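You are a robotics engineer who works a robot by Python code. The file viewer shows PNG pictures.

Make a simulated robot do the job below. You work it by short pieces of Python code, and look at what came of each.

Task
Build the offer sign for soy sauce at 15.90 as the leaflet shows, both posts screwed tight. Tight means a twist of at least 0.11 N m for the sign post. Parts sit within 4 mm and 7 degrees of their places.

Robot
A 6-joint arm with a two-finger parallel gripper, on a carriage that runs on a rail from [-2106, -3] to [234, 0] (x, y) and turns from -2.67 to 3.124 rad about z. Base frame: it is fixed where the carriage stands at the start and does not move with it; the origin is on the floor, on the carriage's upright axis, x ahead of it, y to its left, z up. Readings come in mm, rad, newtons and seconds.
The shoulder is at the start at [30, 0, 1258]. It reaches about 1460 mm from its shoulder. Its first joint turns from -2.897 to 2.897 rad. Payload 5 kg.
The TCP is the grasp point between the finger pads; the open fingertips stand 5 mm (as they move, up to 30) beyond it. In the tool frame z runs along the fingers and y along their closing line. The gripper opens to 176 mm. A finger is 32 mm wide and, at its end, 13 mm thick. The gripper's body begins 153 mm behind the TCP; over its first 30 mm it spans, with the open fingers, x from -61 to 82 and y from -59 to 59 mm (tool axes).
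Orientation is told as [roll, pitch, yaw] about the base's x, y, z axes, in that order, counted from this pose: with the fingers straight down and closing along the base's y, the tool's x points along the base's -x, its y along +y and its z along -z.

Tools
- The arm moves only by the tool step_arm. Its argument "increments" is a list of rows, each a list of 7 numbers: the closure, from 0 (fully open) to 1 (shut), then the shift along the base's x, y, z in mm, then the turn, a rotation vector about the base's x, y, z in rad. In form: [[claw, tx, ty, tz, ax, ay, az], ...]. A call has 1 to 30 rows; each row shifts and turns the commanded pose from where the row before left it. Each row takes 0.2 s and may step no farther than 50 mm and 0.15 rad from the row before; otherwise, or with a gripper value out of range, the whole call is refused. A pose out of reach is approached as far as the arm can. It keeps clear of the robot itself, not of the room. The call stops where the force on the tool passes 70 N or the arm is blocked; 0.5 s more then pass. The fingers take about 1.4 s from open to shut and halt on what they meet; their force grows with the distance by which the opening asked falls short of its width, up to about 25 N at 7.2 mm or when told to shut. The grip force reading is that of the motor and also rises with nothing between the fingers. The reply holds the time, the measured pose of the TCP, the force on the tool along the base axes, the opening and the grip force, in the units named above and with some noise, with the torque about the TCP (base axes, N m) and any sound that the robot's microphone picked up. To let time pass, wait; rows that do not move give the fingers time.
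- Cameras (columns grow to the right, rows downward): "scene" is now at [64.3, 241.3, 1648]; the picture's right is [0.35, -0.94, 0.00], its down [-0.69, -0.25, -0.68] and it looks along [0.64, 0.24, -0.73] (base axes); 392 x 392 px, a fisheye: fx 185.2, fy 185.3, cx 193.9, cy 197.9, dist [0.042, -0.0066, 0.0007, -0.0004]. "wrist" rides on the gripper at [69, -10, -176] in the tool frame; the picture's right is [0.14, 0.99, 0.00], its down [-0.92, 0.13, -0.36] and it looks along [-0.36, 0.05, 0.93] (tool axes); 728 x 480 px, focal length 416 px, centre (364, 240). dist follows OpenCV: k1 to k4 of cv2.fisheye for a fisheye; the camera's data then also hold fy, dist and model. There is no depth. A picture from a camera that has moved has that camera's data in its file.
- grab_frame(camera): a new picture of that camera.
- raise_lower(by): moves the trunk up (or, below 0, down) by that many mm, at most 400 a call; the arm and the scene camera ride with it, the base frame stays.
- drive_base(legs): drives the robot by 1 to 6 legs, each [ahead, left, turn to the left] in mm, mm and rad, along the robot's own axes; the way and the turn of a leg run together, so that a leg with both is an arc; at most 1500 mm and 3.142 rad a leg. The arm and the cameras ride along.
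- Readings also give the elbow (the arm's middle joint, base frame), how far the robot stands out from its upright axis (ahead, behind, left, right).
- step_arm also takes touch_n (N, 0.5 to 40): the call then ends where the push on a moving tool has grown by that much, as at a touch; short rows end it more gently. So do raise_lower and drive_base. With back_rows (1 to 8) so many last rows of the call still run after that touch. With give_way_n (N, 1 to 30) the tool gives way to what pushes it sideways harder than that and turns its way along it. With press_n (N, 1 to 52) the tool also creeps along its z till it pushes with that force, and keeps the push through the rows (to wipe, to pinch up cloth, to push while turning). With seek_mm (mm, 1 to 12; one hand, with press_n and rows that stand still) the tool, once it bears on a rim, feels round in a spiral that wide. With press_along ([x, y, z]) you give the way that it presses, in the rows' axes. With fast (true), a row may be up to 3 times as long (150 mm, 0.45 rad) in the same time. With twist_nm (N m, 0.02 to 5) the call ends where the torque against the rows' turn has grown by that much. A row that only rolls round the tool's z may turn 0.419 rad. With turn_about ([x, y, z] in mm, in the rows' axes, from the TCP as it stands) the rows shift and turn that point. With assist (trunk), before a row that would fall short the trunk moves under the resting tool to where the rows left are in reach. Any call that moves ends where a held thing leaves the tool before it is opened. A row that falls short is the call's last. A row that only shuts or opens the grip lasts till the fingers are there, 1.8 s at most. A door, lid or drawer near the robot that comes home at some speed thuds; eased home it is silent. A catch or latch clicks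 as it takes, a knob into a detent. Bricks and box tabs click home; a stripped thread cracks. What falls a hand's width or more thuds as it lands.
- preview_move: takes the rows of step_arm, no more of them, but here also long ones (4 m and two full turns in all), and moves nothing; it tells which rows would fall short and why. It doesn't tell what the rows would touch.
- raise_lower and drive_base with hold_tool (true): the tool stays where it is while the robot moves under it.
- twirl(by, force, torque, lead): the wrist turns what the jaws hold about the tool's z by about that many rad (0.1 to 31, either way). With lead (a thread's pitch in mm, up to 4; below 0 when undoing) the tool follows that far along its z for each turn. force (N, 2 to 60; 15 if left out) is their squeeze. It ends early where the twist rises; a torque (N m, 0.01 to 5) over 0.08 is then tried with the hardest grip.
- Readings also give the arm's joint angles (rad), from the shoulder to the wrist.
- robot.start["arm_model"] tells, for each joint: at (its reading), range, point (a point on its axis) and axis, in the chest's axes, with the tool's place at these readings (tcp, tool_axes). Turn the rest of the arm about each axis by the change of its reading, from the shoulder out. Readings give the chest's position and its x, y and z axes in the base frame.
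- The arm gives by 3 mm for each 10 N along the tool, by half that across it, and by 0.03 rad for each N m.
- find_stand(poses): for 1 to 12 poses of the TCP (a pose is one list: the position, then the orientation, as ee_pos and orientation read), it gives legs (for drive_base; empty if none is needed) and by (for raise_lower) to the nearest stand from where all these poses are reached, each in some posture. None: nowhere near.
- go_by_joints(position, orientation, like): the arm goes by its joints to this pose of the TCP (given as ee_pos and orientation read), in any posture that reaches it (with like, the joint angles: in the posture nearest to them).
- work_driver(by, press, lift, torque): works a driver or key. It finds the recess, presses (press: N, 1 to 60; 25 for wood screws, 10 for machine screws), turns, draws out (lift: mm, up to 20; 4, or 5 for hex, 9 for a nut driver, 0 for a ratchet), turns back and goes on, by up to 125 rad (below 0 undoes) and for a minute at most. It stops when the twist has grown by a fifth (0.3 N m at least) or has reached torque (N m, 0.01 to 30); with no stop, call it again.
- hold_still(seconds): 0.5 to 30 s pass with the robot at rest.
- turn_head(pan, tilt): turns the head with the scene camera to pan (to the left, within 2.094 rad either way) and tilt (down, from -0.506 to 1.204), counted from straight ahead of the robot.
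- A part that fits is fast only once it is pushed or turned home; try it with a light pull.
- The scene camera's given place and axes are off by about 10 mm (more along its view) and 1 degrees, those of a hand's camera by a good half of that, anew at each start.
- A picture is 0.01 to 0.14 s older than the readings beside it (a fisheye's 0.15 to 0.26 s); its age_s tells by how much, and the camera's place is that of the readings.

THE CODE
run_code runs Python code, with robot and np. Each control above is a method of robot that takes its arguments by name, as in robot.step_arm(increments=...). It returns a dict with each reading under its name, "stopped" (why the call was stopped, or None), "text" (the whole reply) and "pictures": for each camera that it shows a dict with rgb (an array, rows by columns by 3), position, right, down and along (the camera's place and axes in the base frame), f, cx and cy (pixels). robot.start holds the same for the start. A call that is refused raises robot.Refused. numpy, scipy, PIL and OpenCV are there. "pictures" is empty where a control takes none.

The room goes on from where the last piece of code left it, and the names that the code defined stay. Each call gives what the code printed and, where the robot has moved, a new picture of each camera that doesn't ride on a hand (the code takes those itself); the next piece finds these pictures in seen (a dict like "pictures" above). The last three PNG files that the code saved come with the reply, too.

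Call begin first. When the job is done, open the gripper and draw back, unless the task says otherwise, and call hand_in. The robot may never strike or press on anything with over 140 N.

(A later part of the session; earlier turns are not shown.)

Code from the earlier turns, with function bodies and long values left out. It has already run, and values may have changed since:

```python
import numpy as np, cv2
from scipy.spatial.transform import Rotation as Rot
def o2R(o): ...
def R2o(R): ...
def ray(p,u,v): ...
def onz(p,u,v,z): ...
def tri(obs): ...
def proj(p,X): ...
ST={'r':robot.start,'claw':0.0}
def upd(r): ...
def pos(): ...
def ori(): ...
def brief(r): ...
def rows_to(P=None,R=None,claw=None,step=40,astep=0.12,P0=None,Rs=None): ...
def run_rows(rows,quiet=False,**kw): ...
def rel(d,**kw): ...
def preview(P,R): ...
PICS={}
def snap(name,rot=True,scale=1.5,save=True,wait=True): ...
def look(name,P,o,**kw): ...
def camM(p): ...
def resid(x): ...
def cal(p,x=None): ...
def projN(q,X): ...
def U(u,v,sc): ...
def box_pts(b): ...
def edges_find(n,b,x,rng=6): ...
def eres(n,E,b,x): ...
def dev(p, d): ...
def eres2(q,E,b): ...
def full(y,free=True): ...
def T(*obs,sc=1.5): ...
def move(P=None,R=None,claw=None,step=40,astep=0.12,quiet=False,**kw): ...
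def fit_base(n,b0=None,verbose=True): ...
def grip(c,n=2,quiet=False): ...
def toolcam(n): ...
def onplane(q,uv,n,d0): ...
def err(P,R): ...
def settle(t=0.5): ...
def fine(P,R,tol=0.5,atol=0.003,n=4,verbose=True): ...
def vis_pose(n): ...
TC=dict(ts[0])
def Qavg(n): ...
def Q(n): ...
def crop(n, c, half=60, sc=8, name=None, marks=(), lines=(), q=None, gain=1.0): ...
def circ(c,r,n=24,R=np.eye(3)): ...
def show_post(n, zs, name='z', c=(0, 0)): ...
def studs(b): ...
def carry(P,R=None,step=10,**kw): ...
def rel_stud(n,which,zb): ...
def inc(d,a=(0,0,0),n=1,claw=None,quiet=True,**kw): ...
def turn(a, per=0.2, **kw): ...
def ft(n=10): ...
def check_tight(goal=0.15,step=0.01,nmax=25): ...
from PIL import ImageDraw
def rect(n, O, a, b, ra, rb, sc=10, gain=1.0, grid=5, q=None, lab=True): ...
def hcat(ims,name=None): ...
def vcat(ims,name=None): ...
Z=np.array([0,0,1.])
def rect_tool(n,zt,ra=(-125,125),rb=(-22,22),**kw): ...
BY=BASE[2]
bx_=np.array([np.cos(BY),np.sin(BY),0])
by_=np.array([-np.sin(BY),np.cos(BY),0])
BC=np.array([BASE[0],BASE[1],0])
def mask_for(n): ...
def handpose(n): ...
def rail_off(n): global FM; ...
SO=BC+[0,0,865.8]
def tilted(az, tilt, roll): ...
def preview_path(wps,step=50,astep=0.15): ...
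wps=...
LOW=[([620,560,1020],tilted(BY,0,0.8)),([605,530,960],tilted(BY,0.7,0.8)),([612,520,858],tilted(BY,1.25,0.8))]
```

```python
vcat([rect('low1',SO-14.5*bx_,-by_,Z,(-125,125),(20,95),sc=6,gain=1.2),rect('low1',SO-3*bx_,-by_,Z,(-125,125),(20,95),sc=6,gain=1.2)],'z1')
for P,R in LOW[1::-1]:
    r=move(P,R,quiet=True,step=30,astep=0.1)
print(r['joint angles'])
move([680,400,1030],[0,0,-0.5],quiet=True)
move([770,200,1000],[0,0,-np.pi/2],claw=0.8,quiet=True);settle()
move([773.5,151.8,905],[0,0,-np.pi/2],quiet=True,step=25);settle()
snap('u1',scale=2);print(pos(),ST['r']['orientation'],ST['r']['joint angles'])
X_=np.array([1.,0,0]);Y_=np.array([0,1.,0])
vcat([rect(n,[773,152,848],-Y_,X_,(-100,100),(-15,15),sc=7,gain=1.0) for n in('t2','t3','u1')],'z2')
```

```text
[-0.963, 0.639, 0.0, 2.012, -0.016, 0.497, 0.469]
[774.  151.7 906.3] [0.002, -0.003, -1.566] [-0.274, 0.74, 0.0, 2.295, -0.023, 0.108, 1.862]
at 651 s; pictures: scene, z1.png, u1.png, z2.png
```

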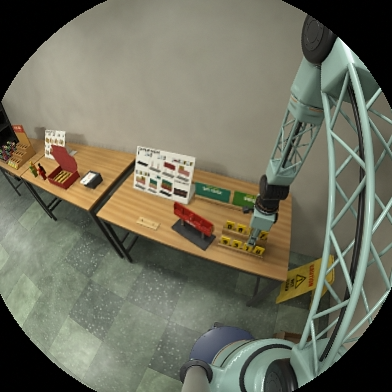

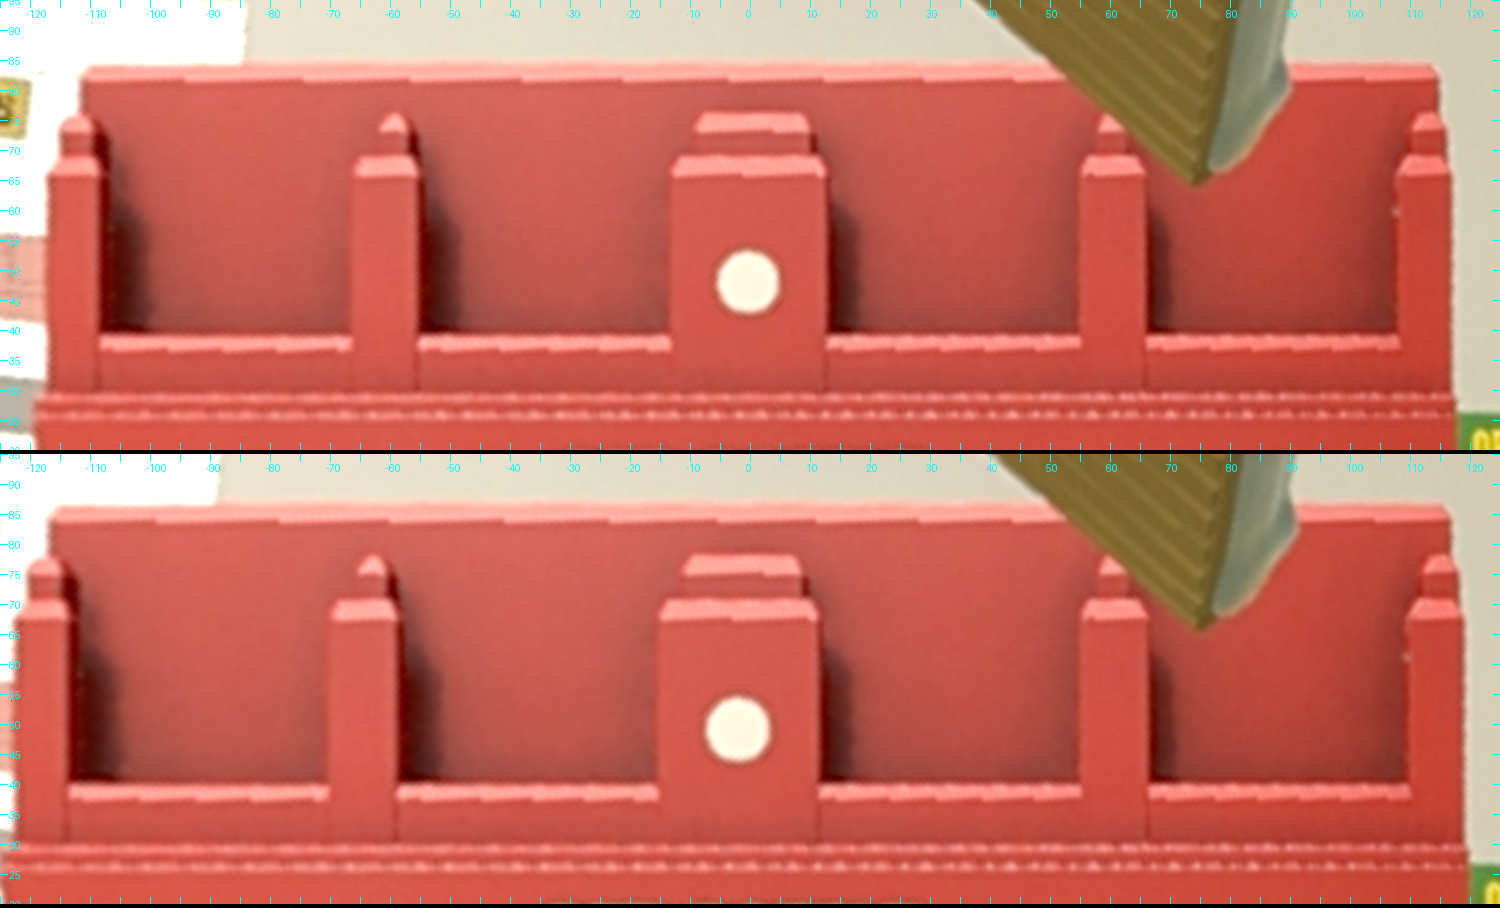

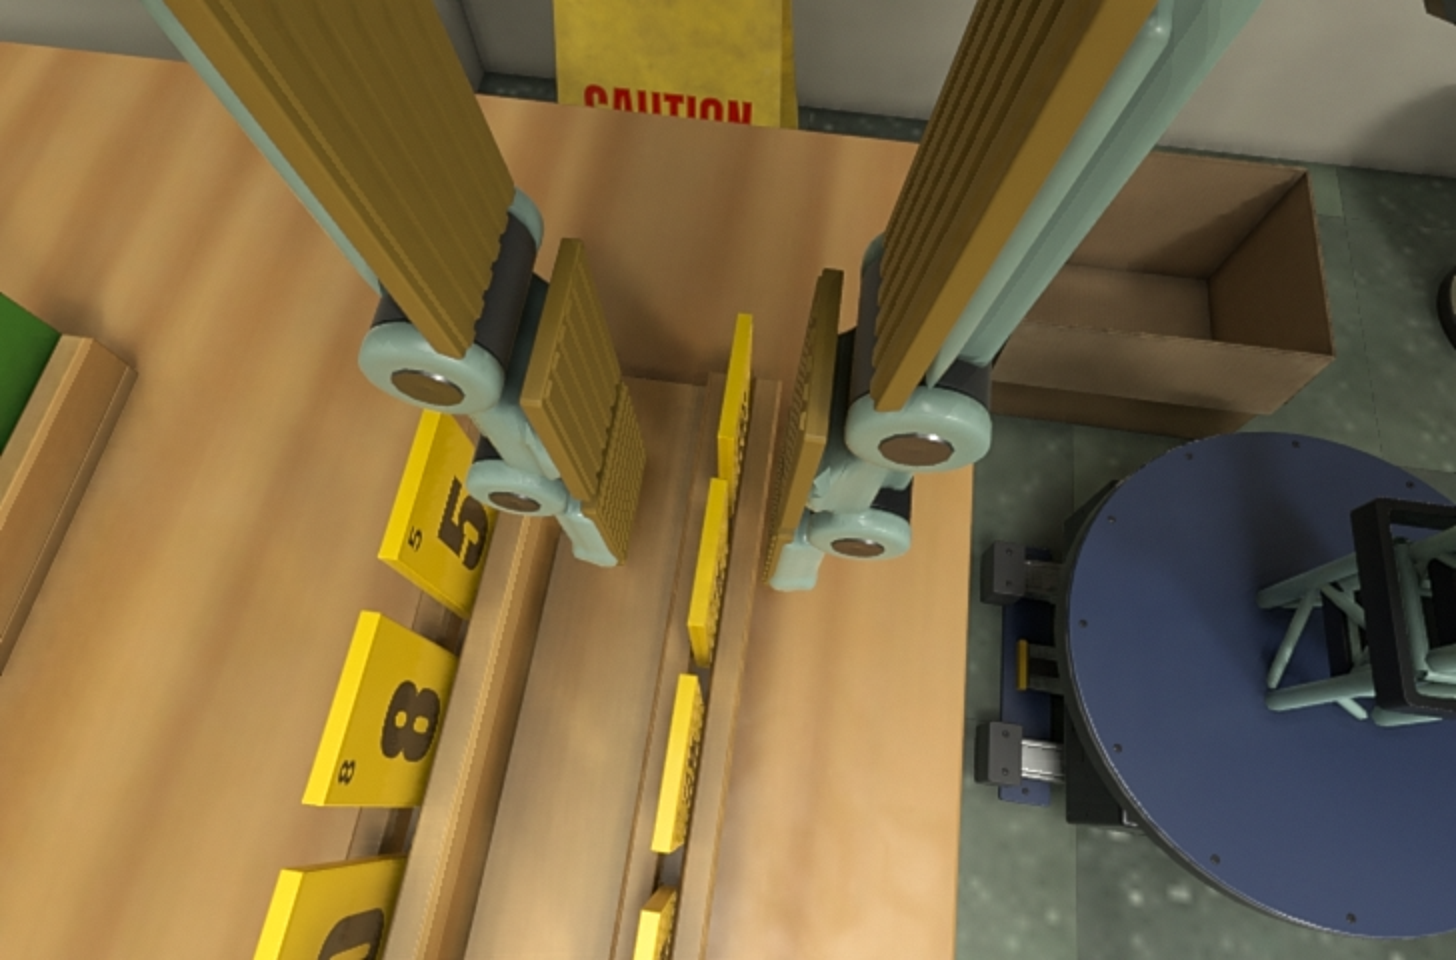

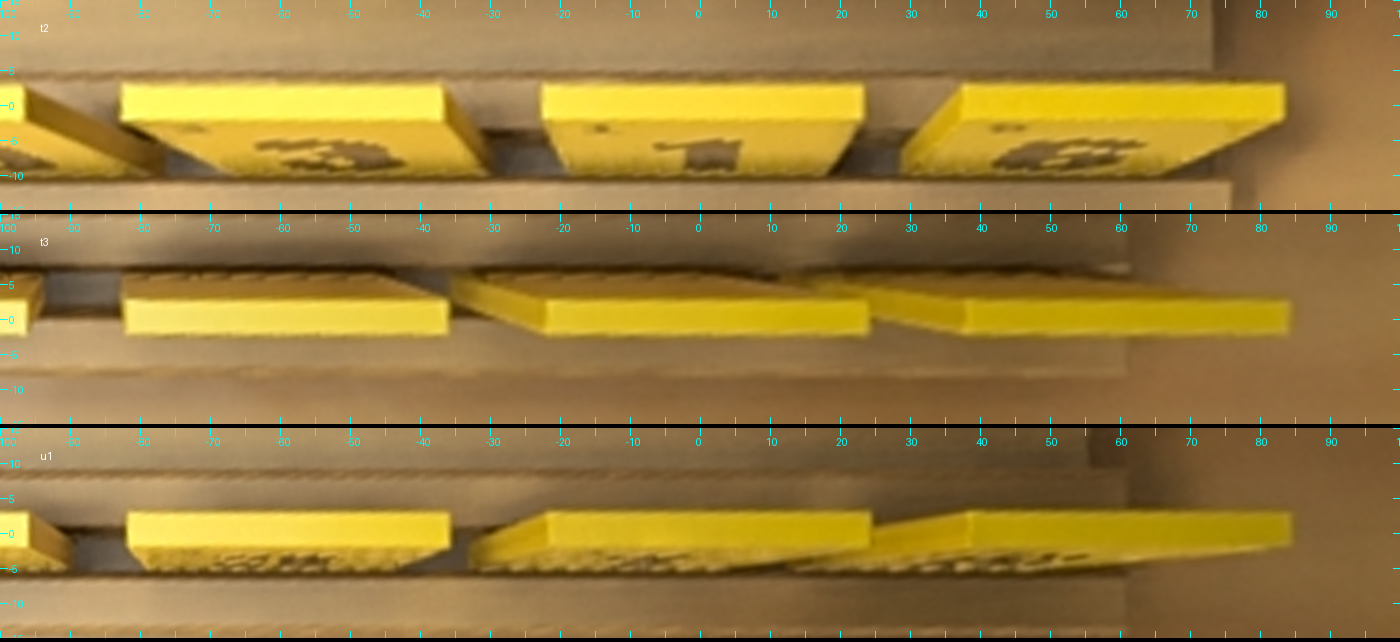

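```python
move(pos()+[0,0,50],quiet=True,step=25)
r=upd(robot.raise_lower(by=-150,hold_tool=True));brief(r);print(r['joint angles'])
TY=-np.pi/2
move([773.4,151.2,890],[0,0,TY],quiet=True,step=20,claw=0.85);settle()
move([773.4,151.2,855.5],[0,0,TY],quiet=True,step=6,touch_n=4);settle()
snap('u2',scale=2);print(pos(),ST['r']['orientation'],ST['r']['joint angles'])
def rt(n,zt,ra=(-40,40),rb=(-16,16),sc=12,**kw): return rect(n,[0,0,zt],[-1,0,0],[0,1,0],ra,rb,q=TC,sc=sc,**kw)
rt('u2',pos()[2]-848).save('z1.png')
```

```text
t 654.7 pos [775.7, 152.6, 957.5] ori [0.002, -0.001, -1.566] F [0.8, -0.1, -0.3] T [0.09, -0.01, -0.01] w 34.8 g 0.0 stop None
[-0.276, 0.41, 0.0, 2.227, -0.005, 0.504, 1.845]
[772.3 151.6 855.4] [0.0, -0.001, -1.574] [-0.272, 0.565, 0.0, 2.285, -0.007, 0.291, 1.855]
at 659 s; pictures: scene, u2.png, z1.png
```

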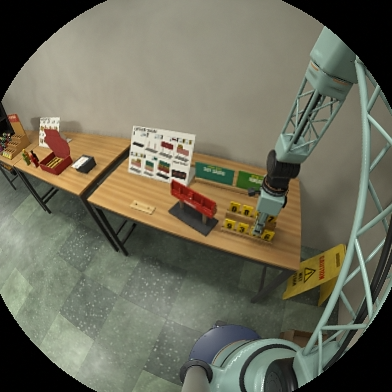

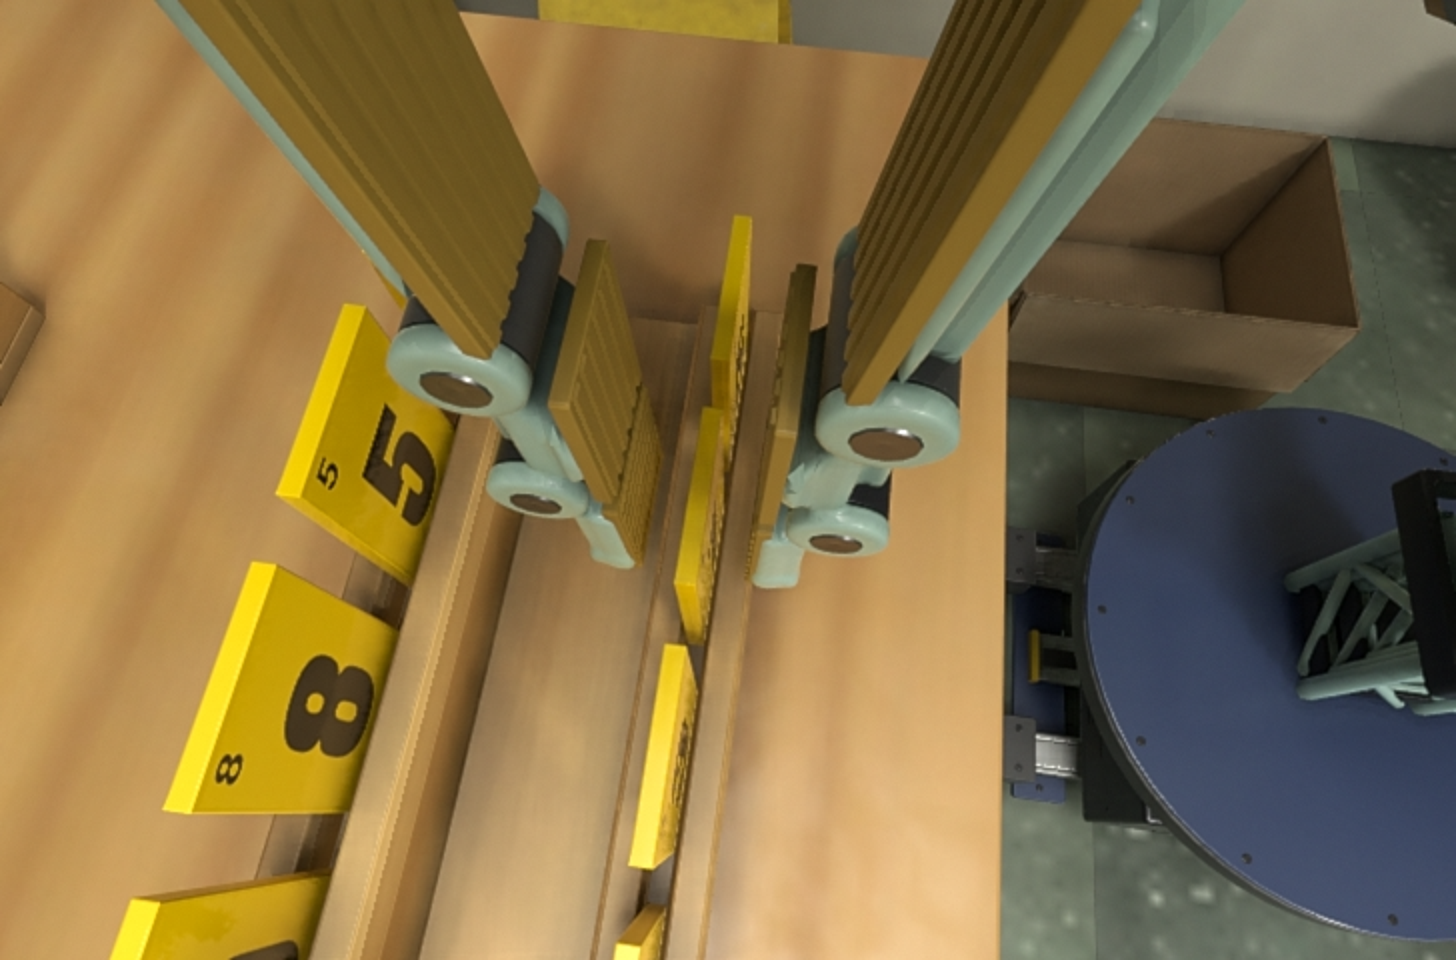

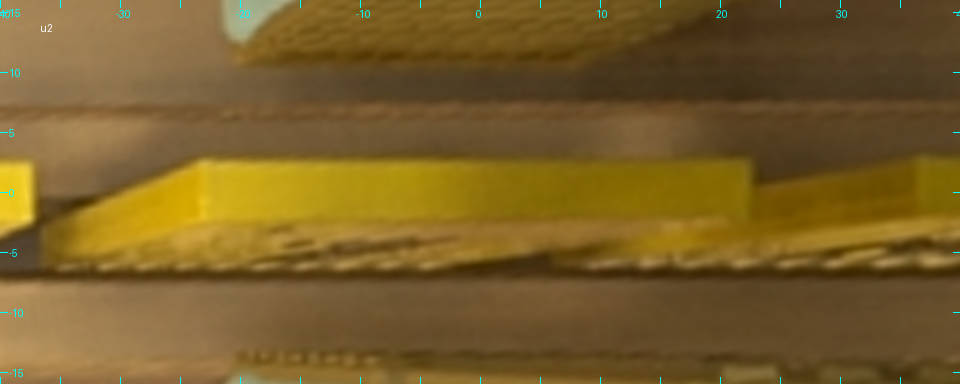

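```python
grip(0.93,2,quiet=True);r=grip(1.0,4)
zt_top=pos()[2]-848
carry(pos()+[0,0,30],step=3,touch_n=6);print(ft(3))
snap('u3',scale=2)
hcat([vcat([rt('u3',zt_top),rt('u3',zt_top+78)]),rect('u3',[0,-2.5,0],[-1,0,0],[0,0,-1],(-35,35),(-100,5),q=TC,sc=7)],'z1')
```

```text
t 661.6 pos [772.3, 151.6, 855.4] ori [0.0, -0.001, -1.574] F [-0.2, -0.4, -0.2] T [0.0, -0.02, 0.0] w 4.9 g 21.9 stop None
   >> mean force: [-0.31, 0.09, -0.09]
   >> joints allow a turn about the tool's z of: [1.047, -4.887]
(array([-0.05,  0.24, -0.31]), array([-0.  ,  0.02, -0.  ]))
at 666 s; pictures: scene, u3.png, z1.png
```

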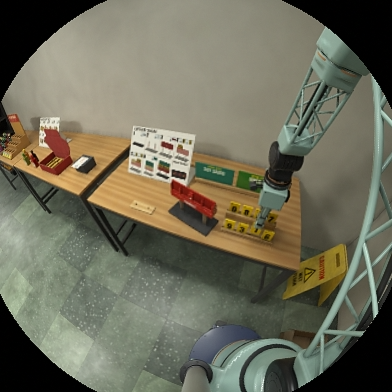

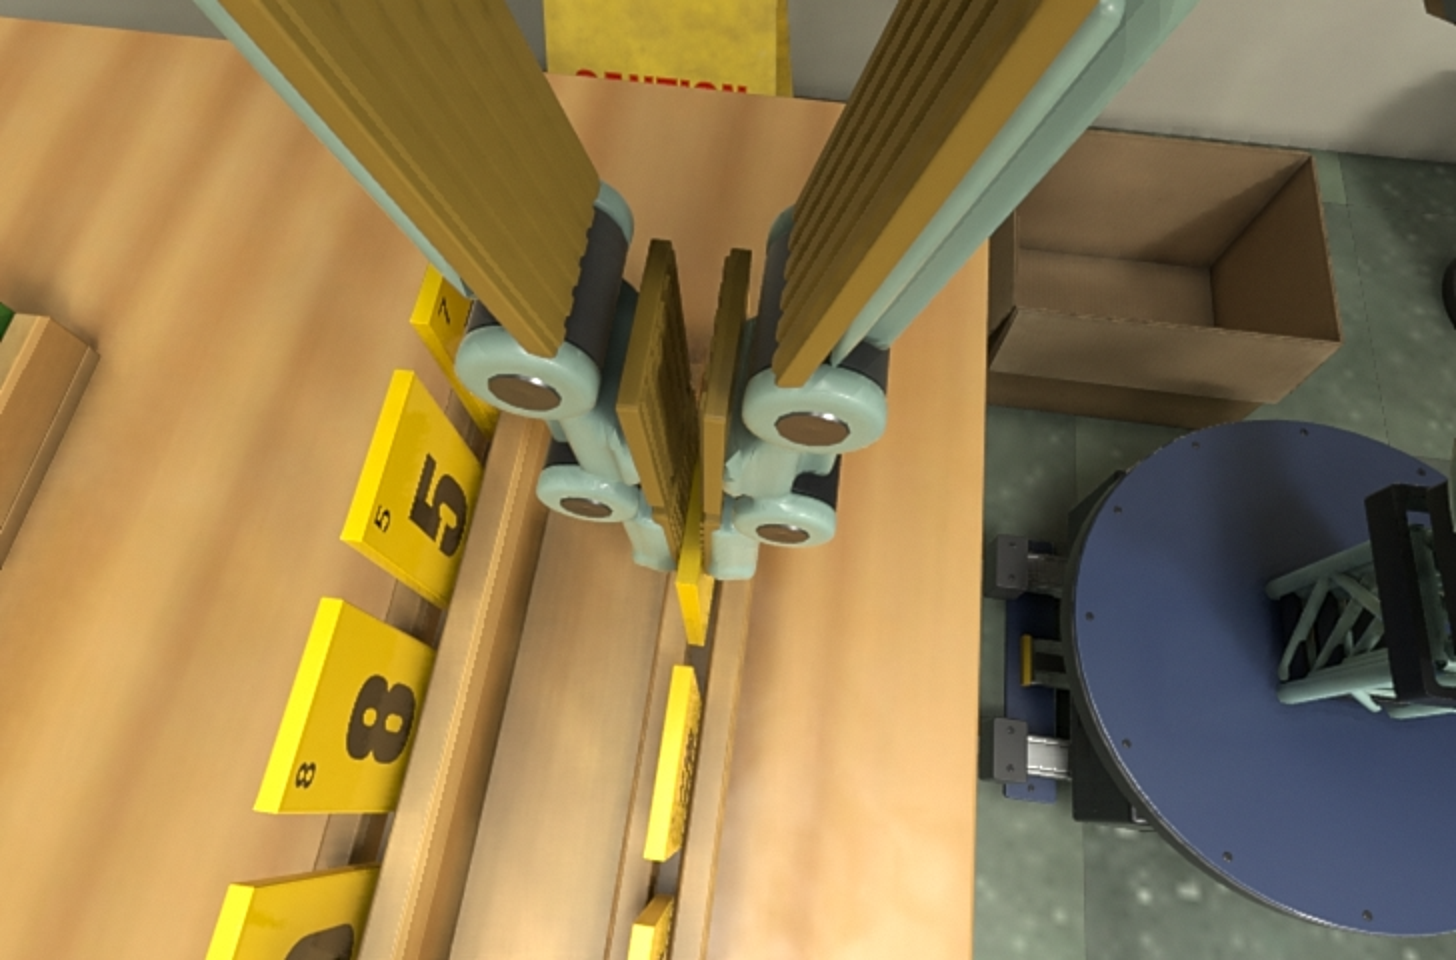

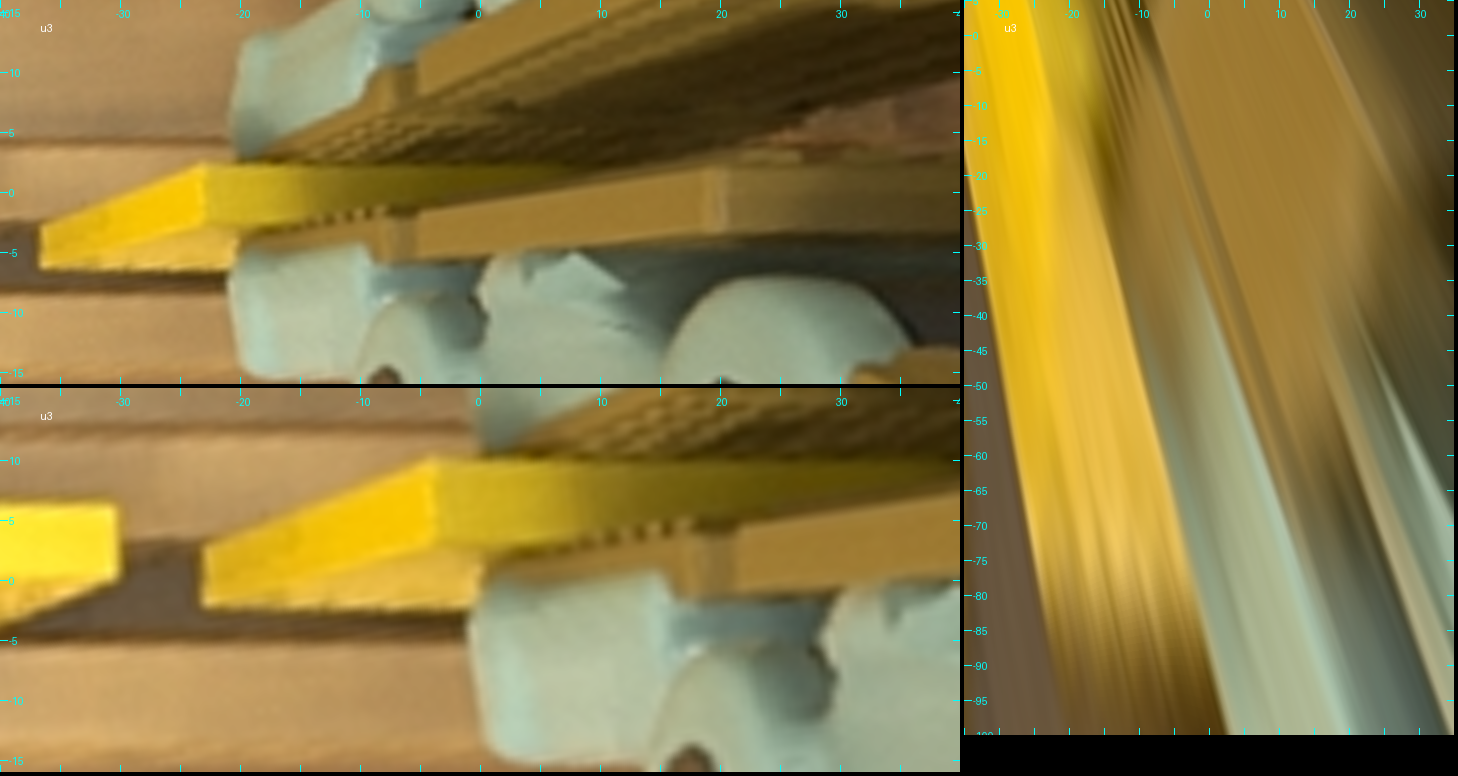

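```python
SY=BY-np.pi/2
def pocket(y,x=-6.6,z=0): return BC+x*bx_+y*by_+[0,0,z]
ZBT=zt_top+78
carry([780,200,980],step=10)
carry([775,290,1052],[0,0,SY],step=10)
carry(pocket(86.7,z=1052),[0,0,SY],step=10);settle()
carry(pocket(86.7,z=953.2+ZBT+4),[0,0,SY],step=5);settle()
snap('u4',scale=2);print(pos(),ST['r']['orientation'],ST['r']['joint angles'])
def ov(im,ra,rb,sc,rects,col='lime'):
    d=ImageDraw.Draw(im)
    for (s0,s1,t0,t1) in rects: d.rectangle([(s0-ra[0])*sc,(rb[1]-t1)*sc,(s1-ra[0])*sc,(rb[1]-t0)*sc],outline=col)
    return im
def rs(n,z,ra=(-60,60),rb=(-22,22),sc=12,rects=((-23,23,-2.5,2.5),),gain=1.3):
    # picture laid on the level plane z, in axes that ride with the tile's lower edge (right = sign's right, up = sign's back)
    t,Rt=handpose(n);c=t+Rt@[0,0,ZBT];c[2]=z;a=-Rt[:,0].copy();a[2]=0;a/=np.linalg.norm(a);b=np.cross(Z,a)
    return ov(rect(n,c,a,b,ra,rb,sc=sc,q=cal(PICS[n]),gain=gain),ra,rb,sc,rects)
vcat([rs('u4',866+84),rs('u4',866+75),rs('u4',866+67)],'z1')
```

```text
[ 810.3  543.5 1043.8] [0.0, 0.001, -1.864] [-0.752, 0.576, 0.0, 1.639, 0.002, 0.925, 2.616]
at 679 s; pictures: scene, u4.png, z1.png
```

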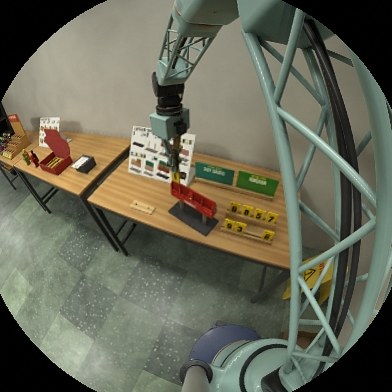

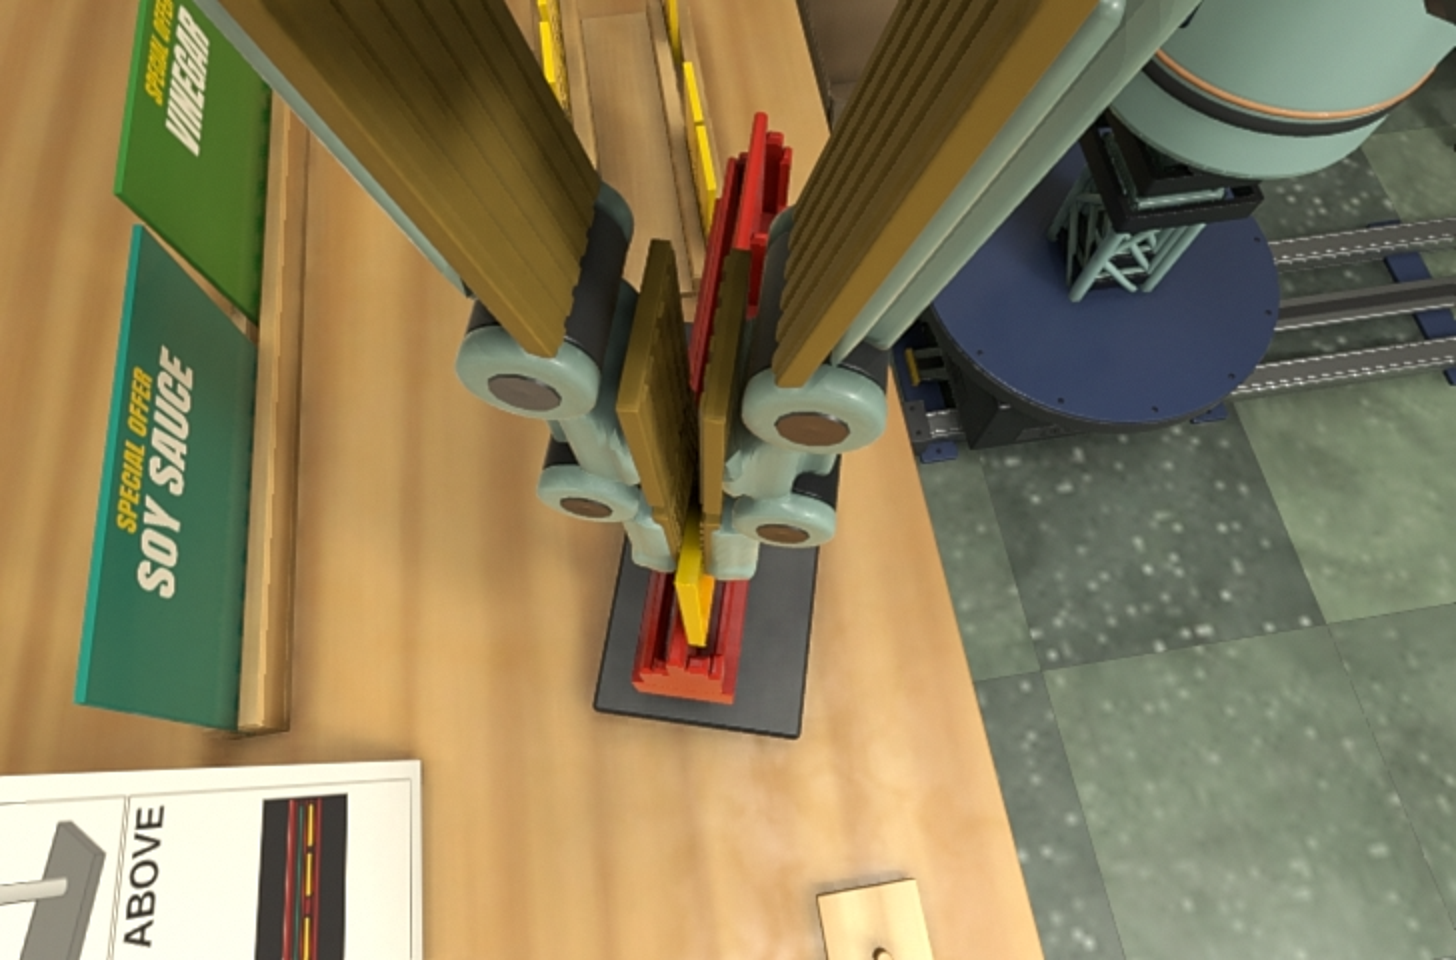

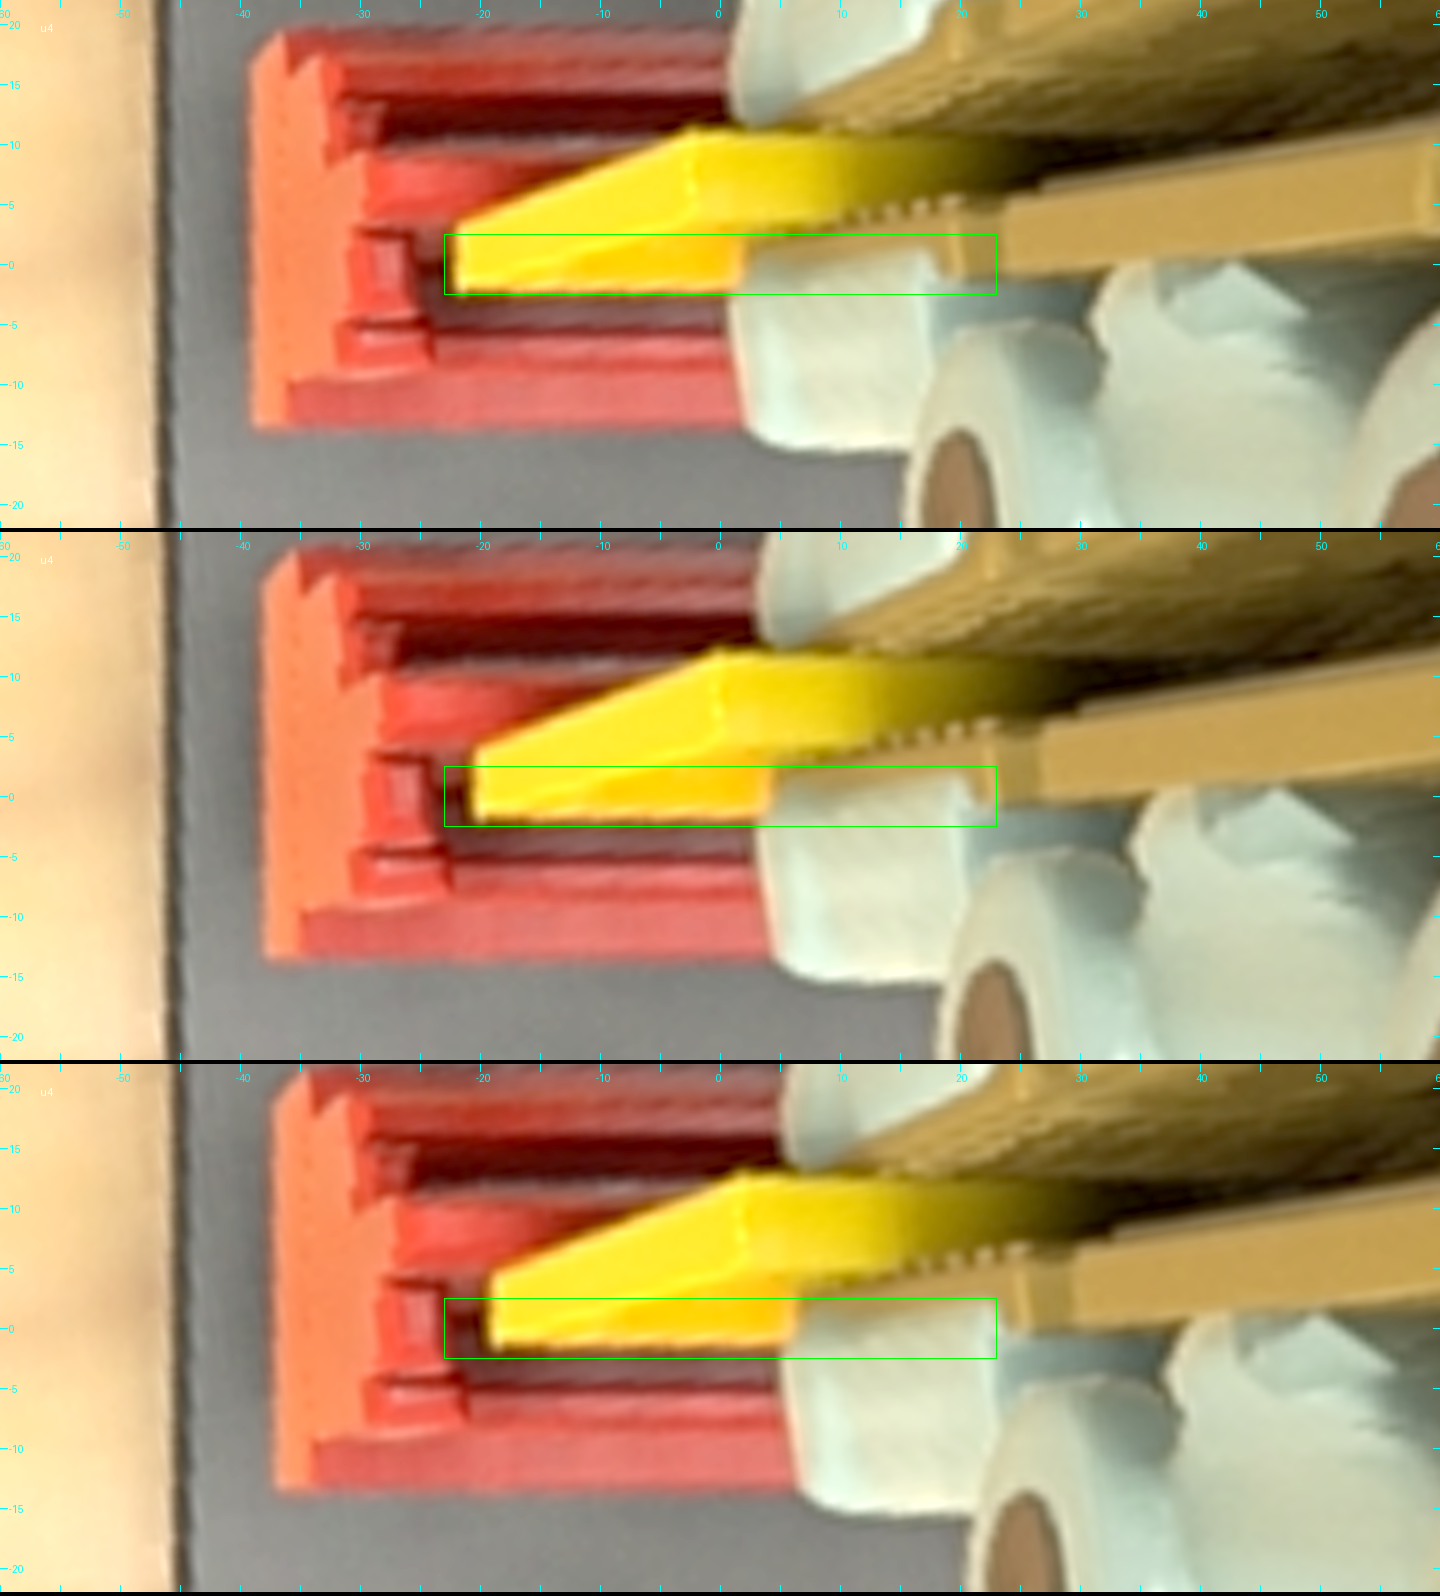

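```python
inc(-0.5*bx_+[0,0,-12],n=6,touch_n=3);settle()
snap('u5',save=False);print(pos())
im1=rs('u5',866+75)
r=inc([0,0,-56],n=28,touch_n=4,quiet=False);print(ft(2));print('tile bottom',pos()[2]-ZBT)
snap('u6',scale=2)
vcat([im1,rs('u6',866+75)],'z1')
```

```text
[ 810.1  543.5 1031.6]
t 688.0 pos [808.7, 542.7, 980.6] ori [0.0, 0.001, -1.864] F [-0.2, 0.1, -0.2] T [-0.01, -0.02, 0.02] w 4.9 g 22.1 stop stopped in row 27: the force on the tool changed by as much as was asked; the commanded pose now lies on the row's line, as far along as the tool got
   >> joints allow a turn about the tool's z of: [0.349, -5.585]
   >> stopped in row 27: the force on the tool changed by as much as was asked; the commanded pose now lies on the row's line, as far along as the tool got
(array([ 0.45, -0.13,  0.25]), array([-0.01,  0.01, -0.01]))
tile bottom 895.2
at 690 s; pictures: scene, u6.png, z1.png
```

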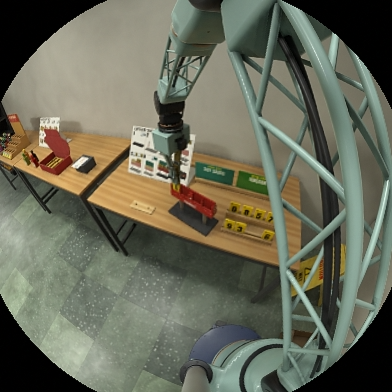

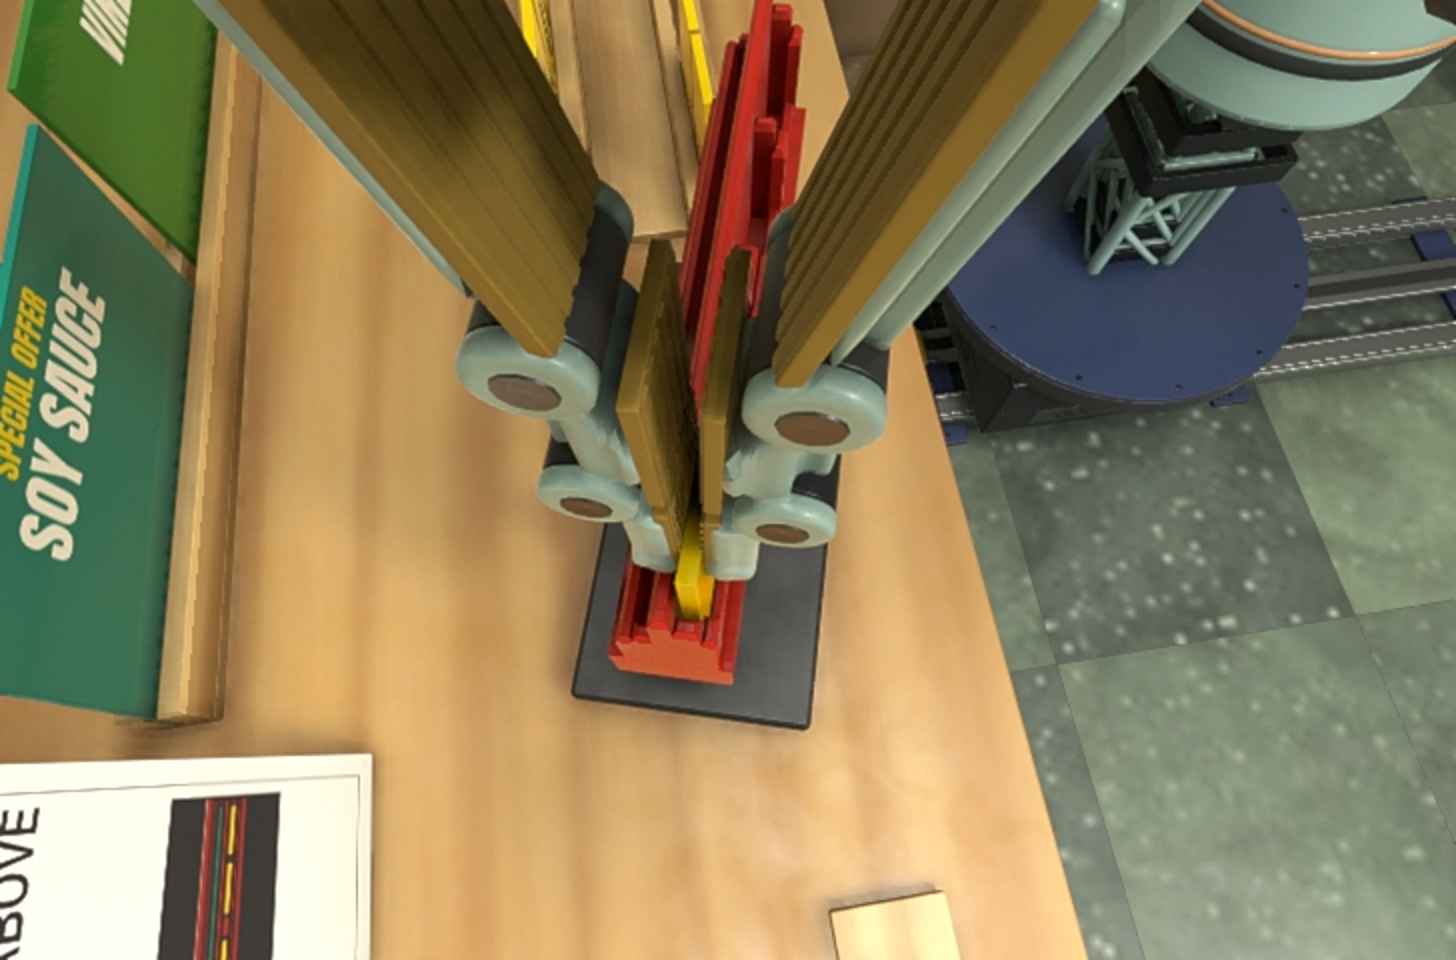

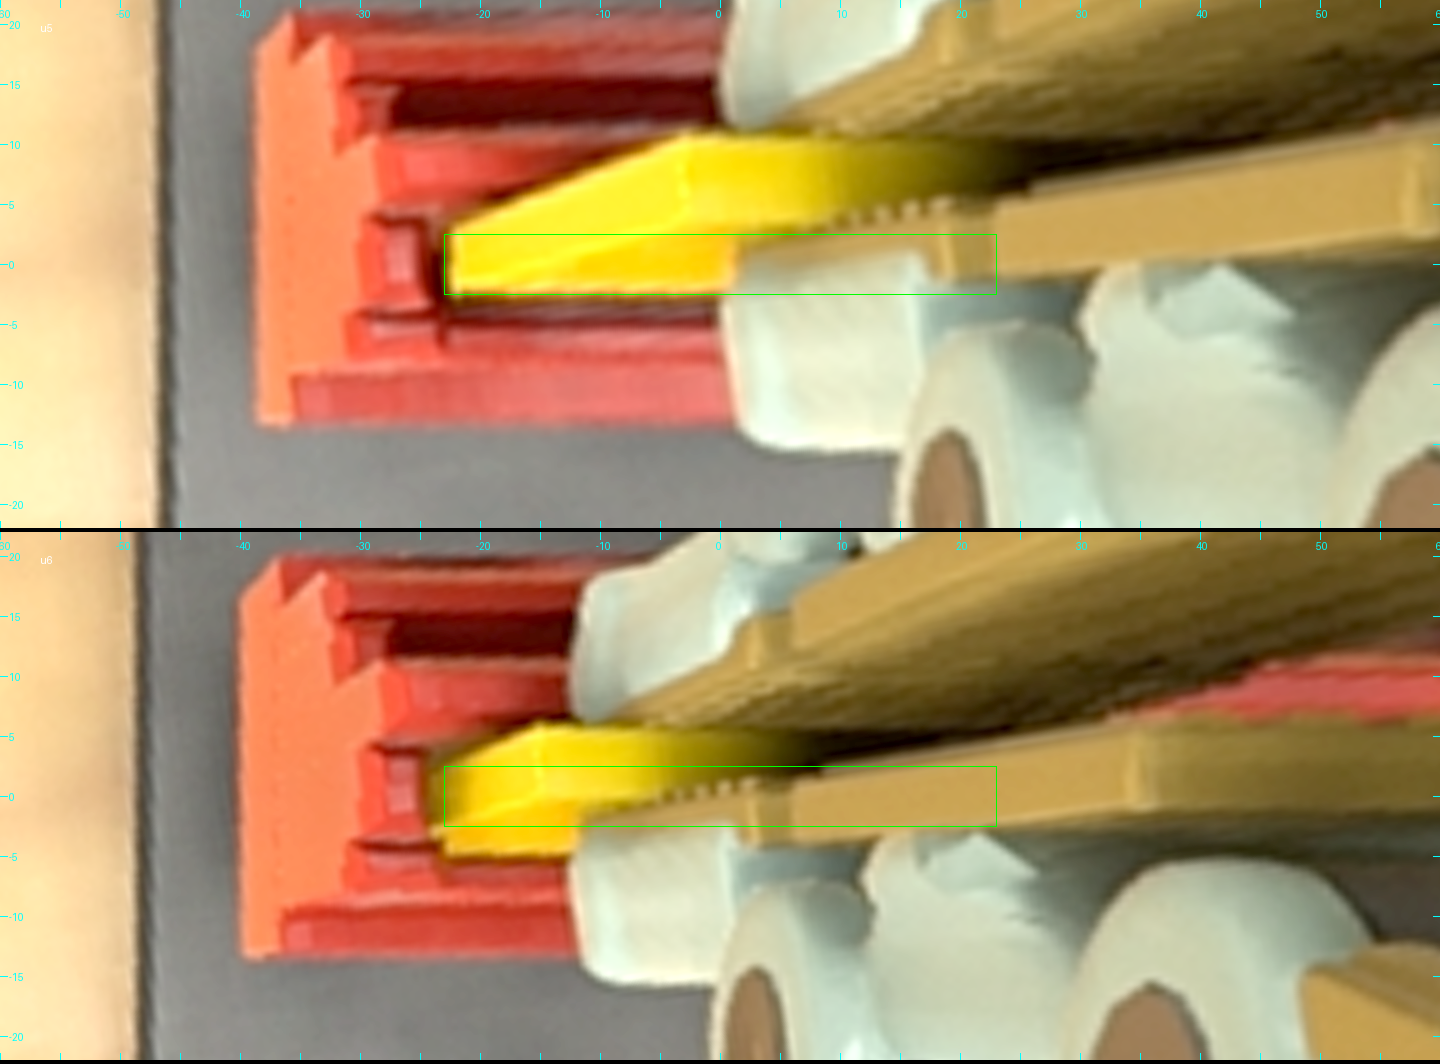

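```python
def release_up(h=70):
    grip(0.93,2,quiet=True);grip(0.86,2,quiet=True)
    r=inc([0,0,h],n=int(h/8),touch_n=4)
    if r['stopped']: raise RuntimeError('touch')
def to_tile(x,y,ztop,n):
    move([x,y,1050],[0,0,TY],quiet=True,claw=0.85);settle()
    move([x,y,ztop+45],[0,0,TY],quiet=True,step=25);settle()
    r=move([x,y,ztop+7.5],[0,0,TY],quiet=True,step=6,touch_n=4);settle()
    snap(n,scale=1.5);print(pos(),ST['r']['orientation'],ST['r']['joint angles'])
    return ov(rt(n,pos()[2]-ztop),(-40,40),(-16,16),12,[(-23,23,-2.5,2.5)])
release_up();settle();snap('u7',scale=1.5)
to_tile(853.2,151.4,878,'v1').save('z1.png')
```

```text
[854.4 149.8 885.3] [-0.001, 0.001, -1.566] [-0.237, 0.581, 0.0, 2.103, 0.0, 0.459, 1.803]
at 704 s; pictures: scene, u7.png, v1.png, z1.png
```

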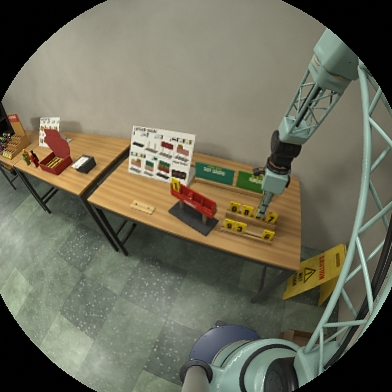

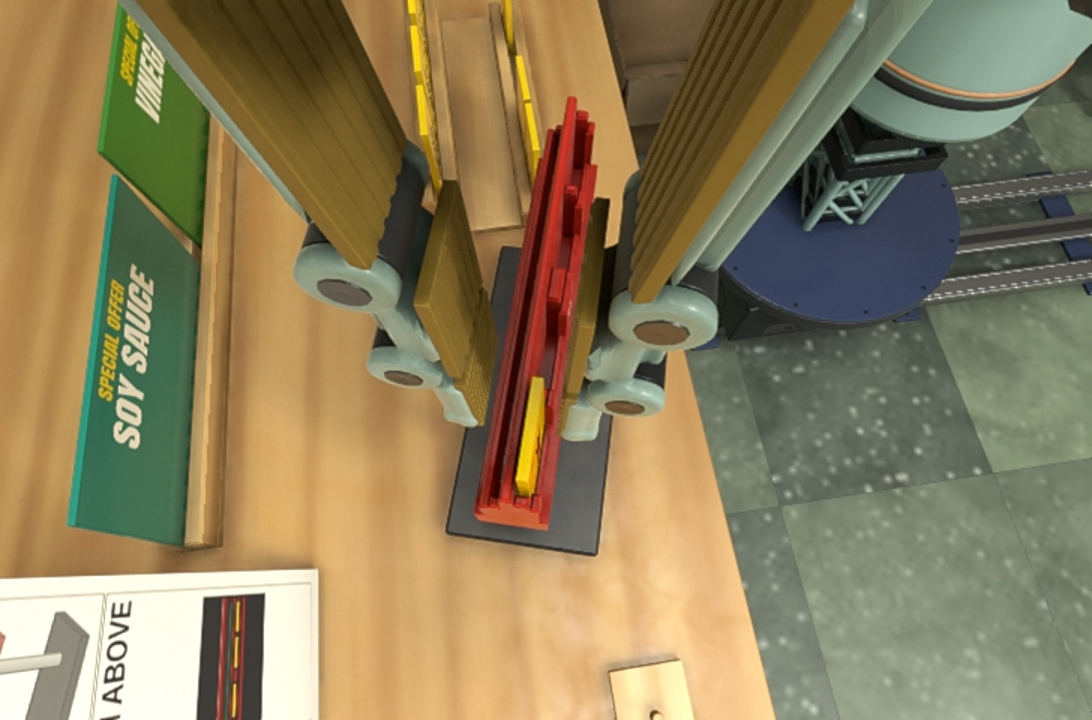

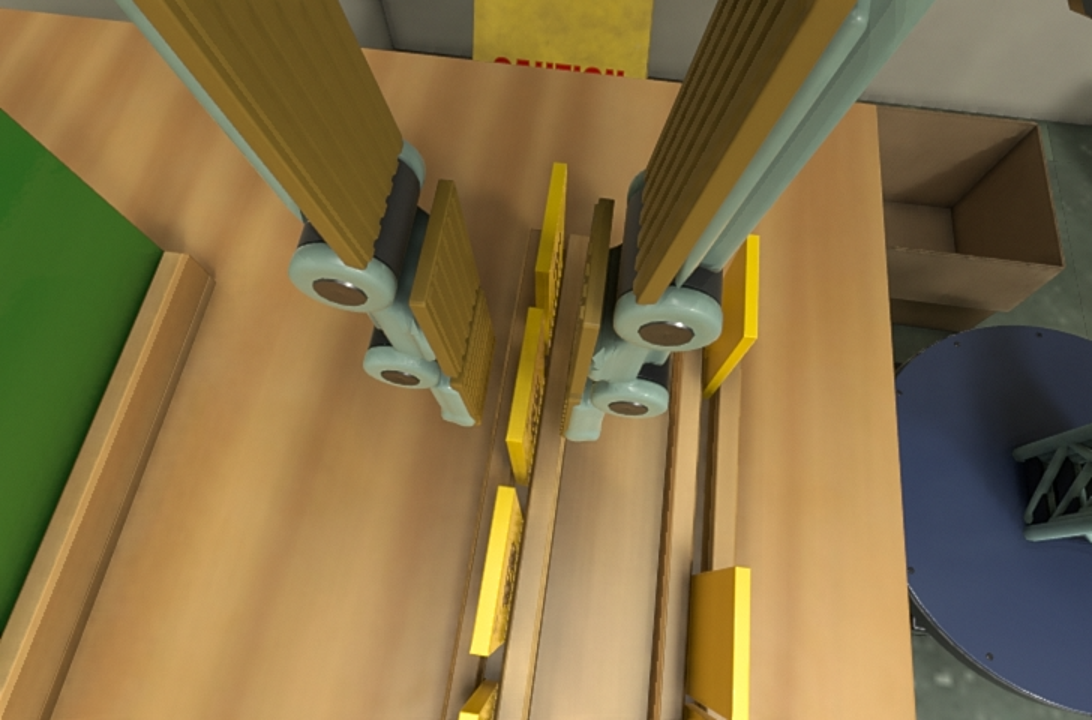

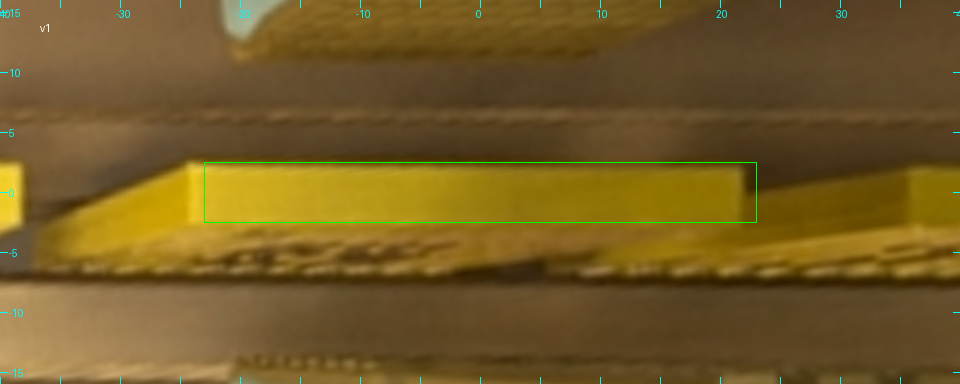

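```python
def take_tile(ztop,ypocket,s0,n):
    global ZBT
    grip(0.93,2,quiet=True);r=grip(1.0,4)
    zt_=pos()[2]-ztop;ZBT=zt_+78
    carry(pos()+[0,0,30],step=3,touch_n=6);settle()
    snap(n+'a',save=False)
    p0=pos()
    carry([p0[0],p0[1],990],step=10)
    carry([775,280,1068],[0,0,SY],step=10)
    carry(pocket(ypocket+s0,x=-7,z=1068),[0,0,SY],step=10);settle()
    carry(pocket(ypocket+s0,x=-7,z=953.2+ZBT+4),[0,0,SY],step=5,touch_n=4);settle()
    snap(n,scale=1.5);print(pos(),ST['r']['orientation'],ST['r']['gripper_width'])
    R_=[(-23+s0,23+s0,-2.5,2.5)]
    vcat([ov(rt(n,ZBT,ra=(-60,60),rb=(-12,12)),(-60,60),(-12,12),12,R_),rs(n,866+84,rects=R_,rb=(-17,17)),rs(n,866+75,rects=R_,rb=(-17,17)),rs(n,866+67,rects=R_,rb=(-17,17))],'z1')
take_tile(878,34.2,-1.3,'v2')
```

```text
t 705.7 pos [854.5, 149.8, 885.2] ori [-0.001, 0.001, -1.566] F [-0.6, -0.4, -0.8] T [0.03, 0.01, 0.01] w 4.9 g 22.2 stop None
   >> mean force: [0.08, -0.05, 0.0]
   >> joints allow a turn about the tool's z of: [1.222, -4.712]
[ 794.3  491.7 1041. ] [0.004, -0.006, -1.859] 4.9
at 723 s; pictures: scene, v2.png, z1.png
```

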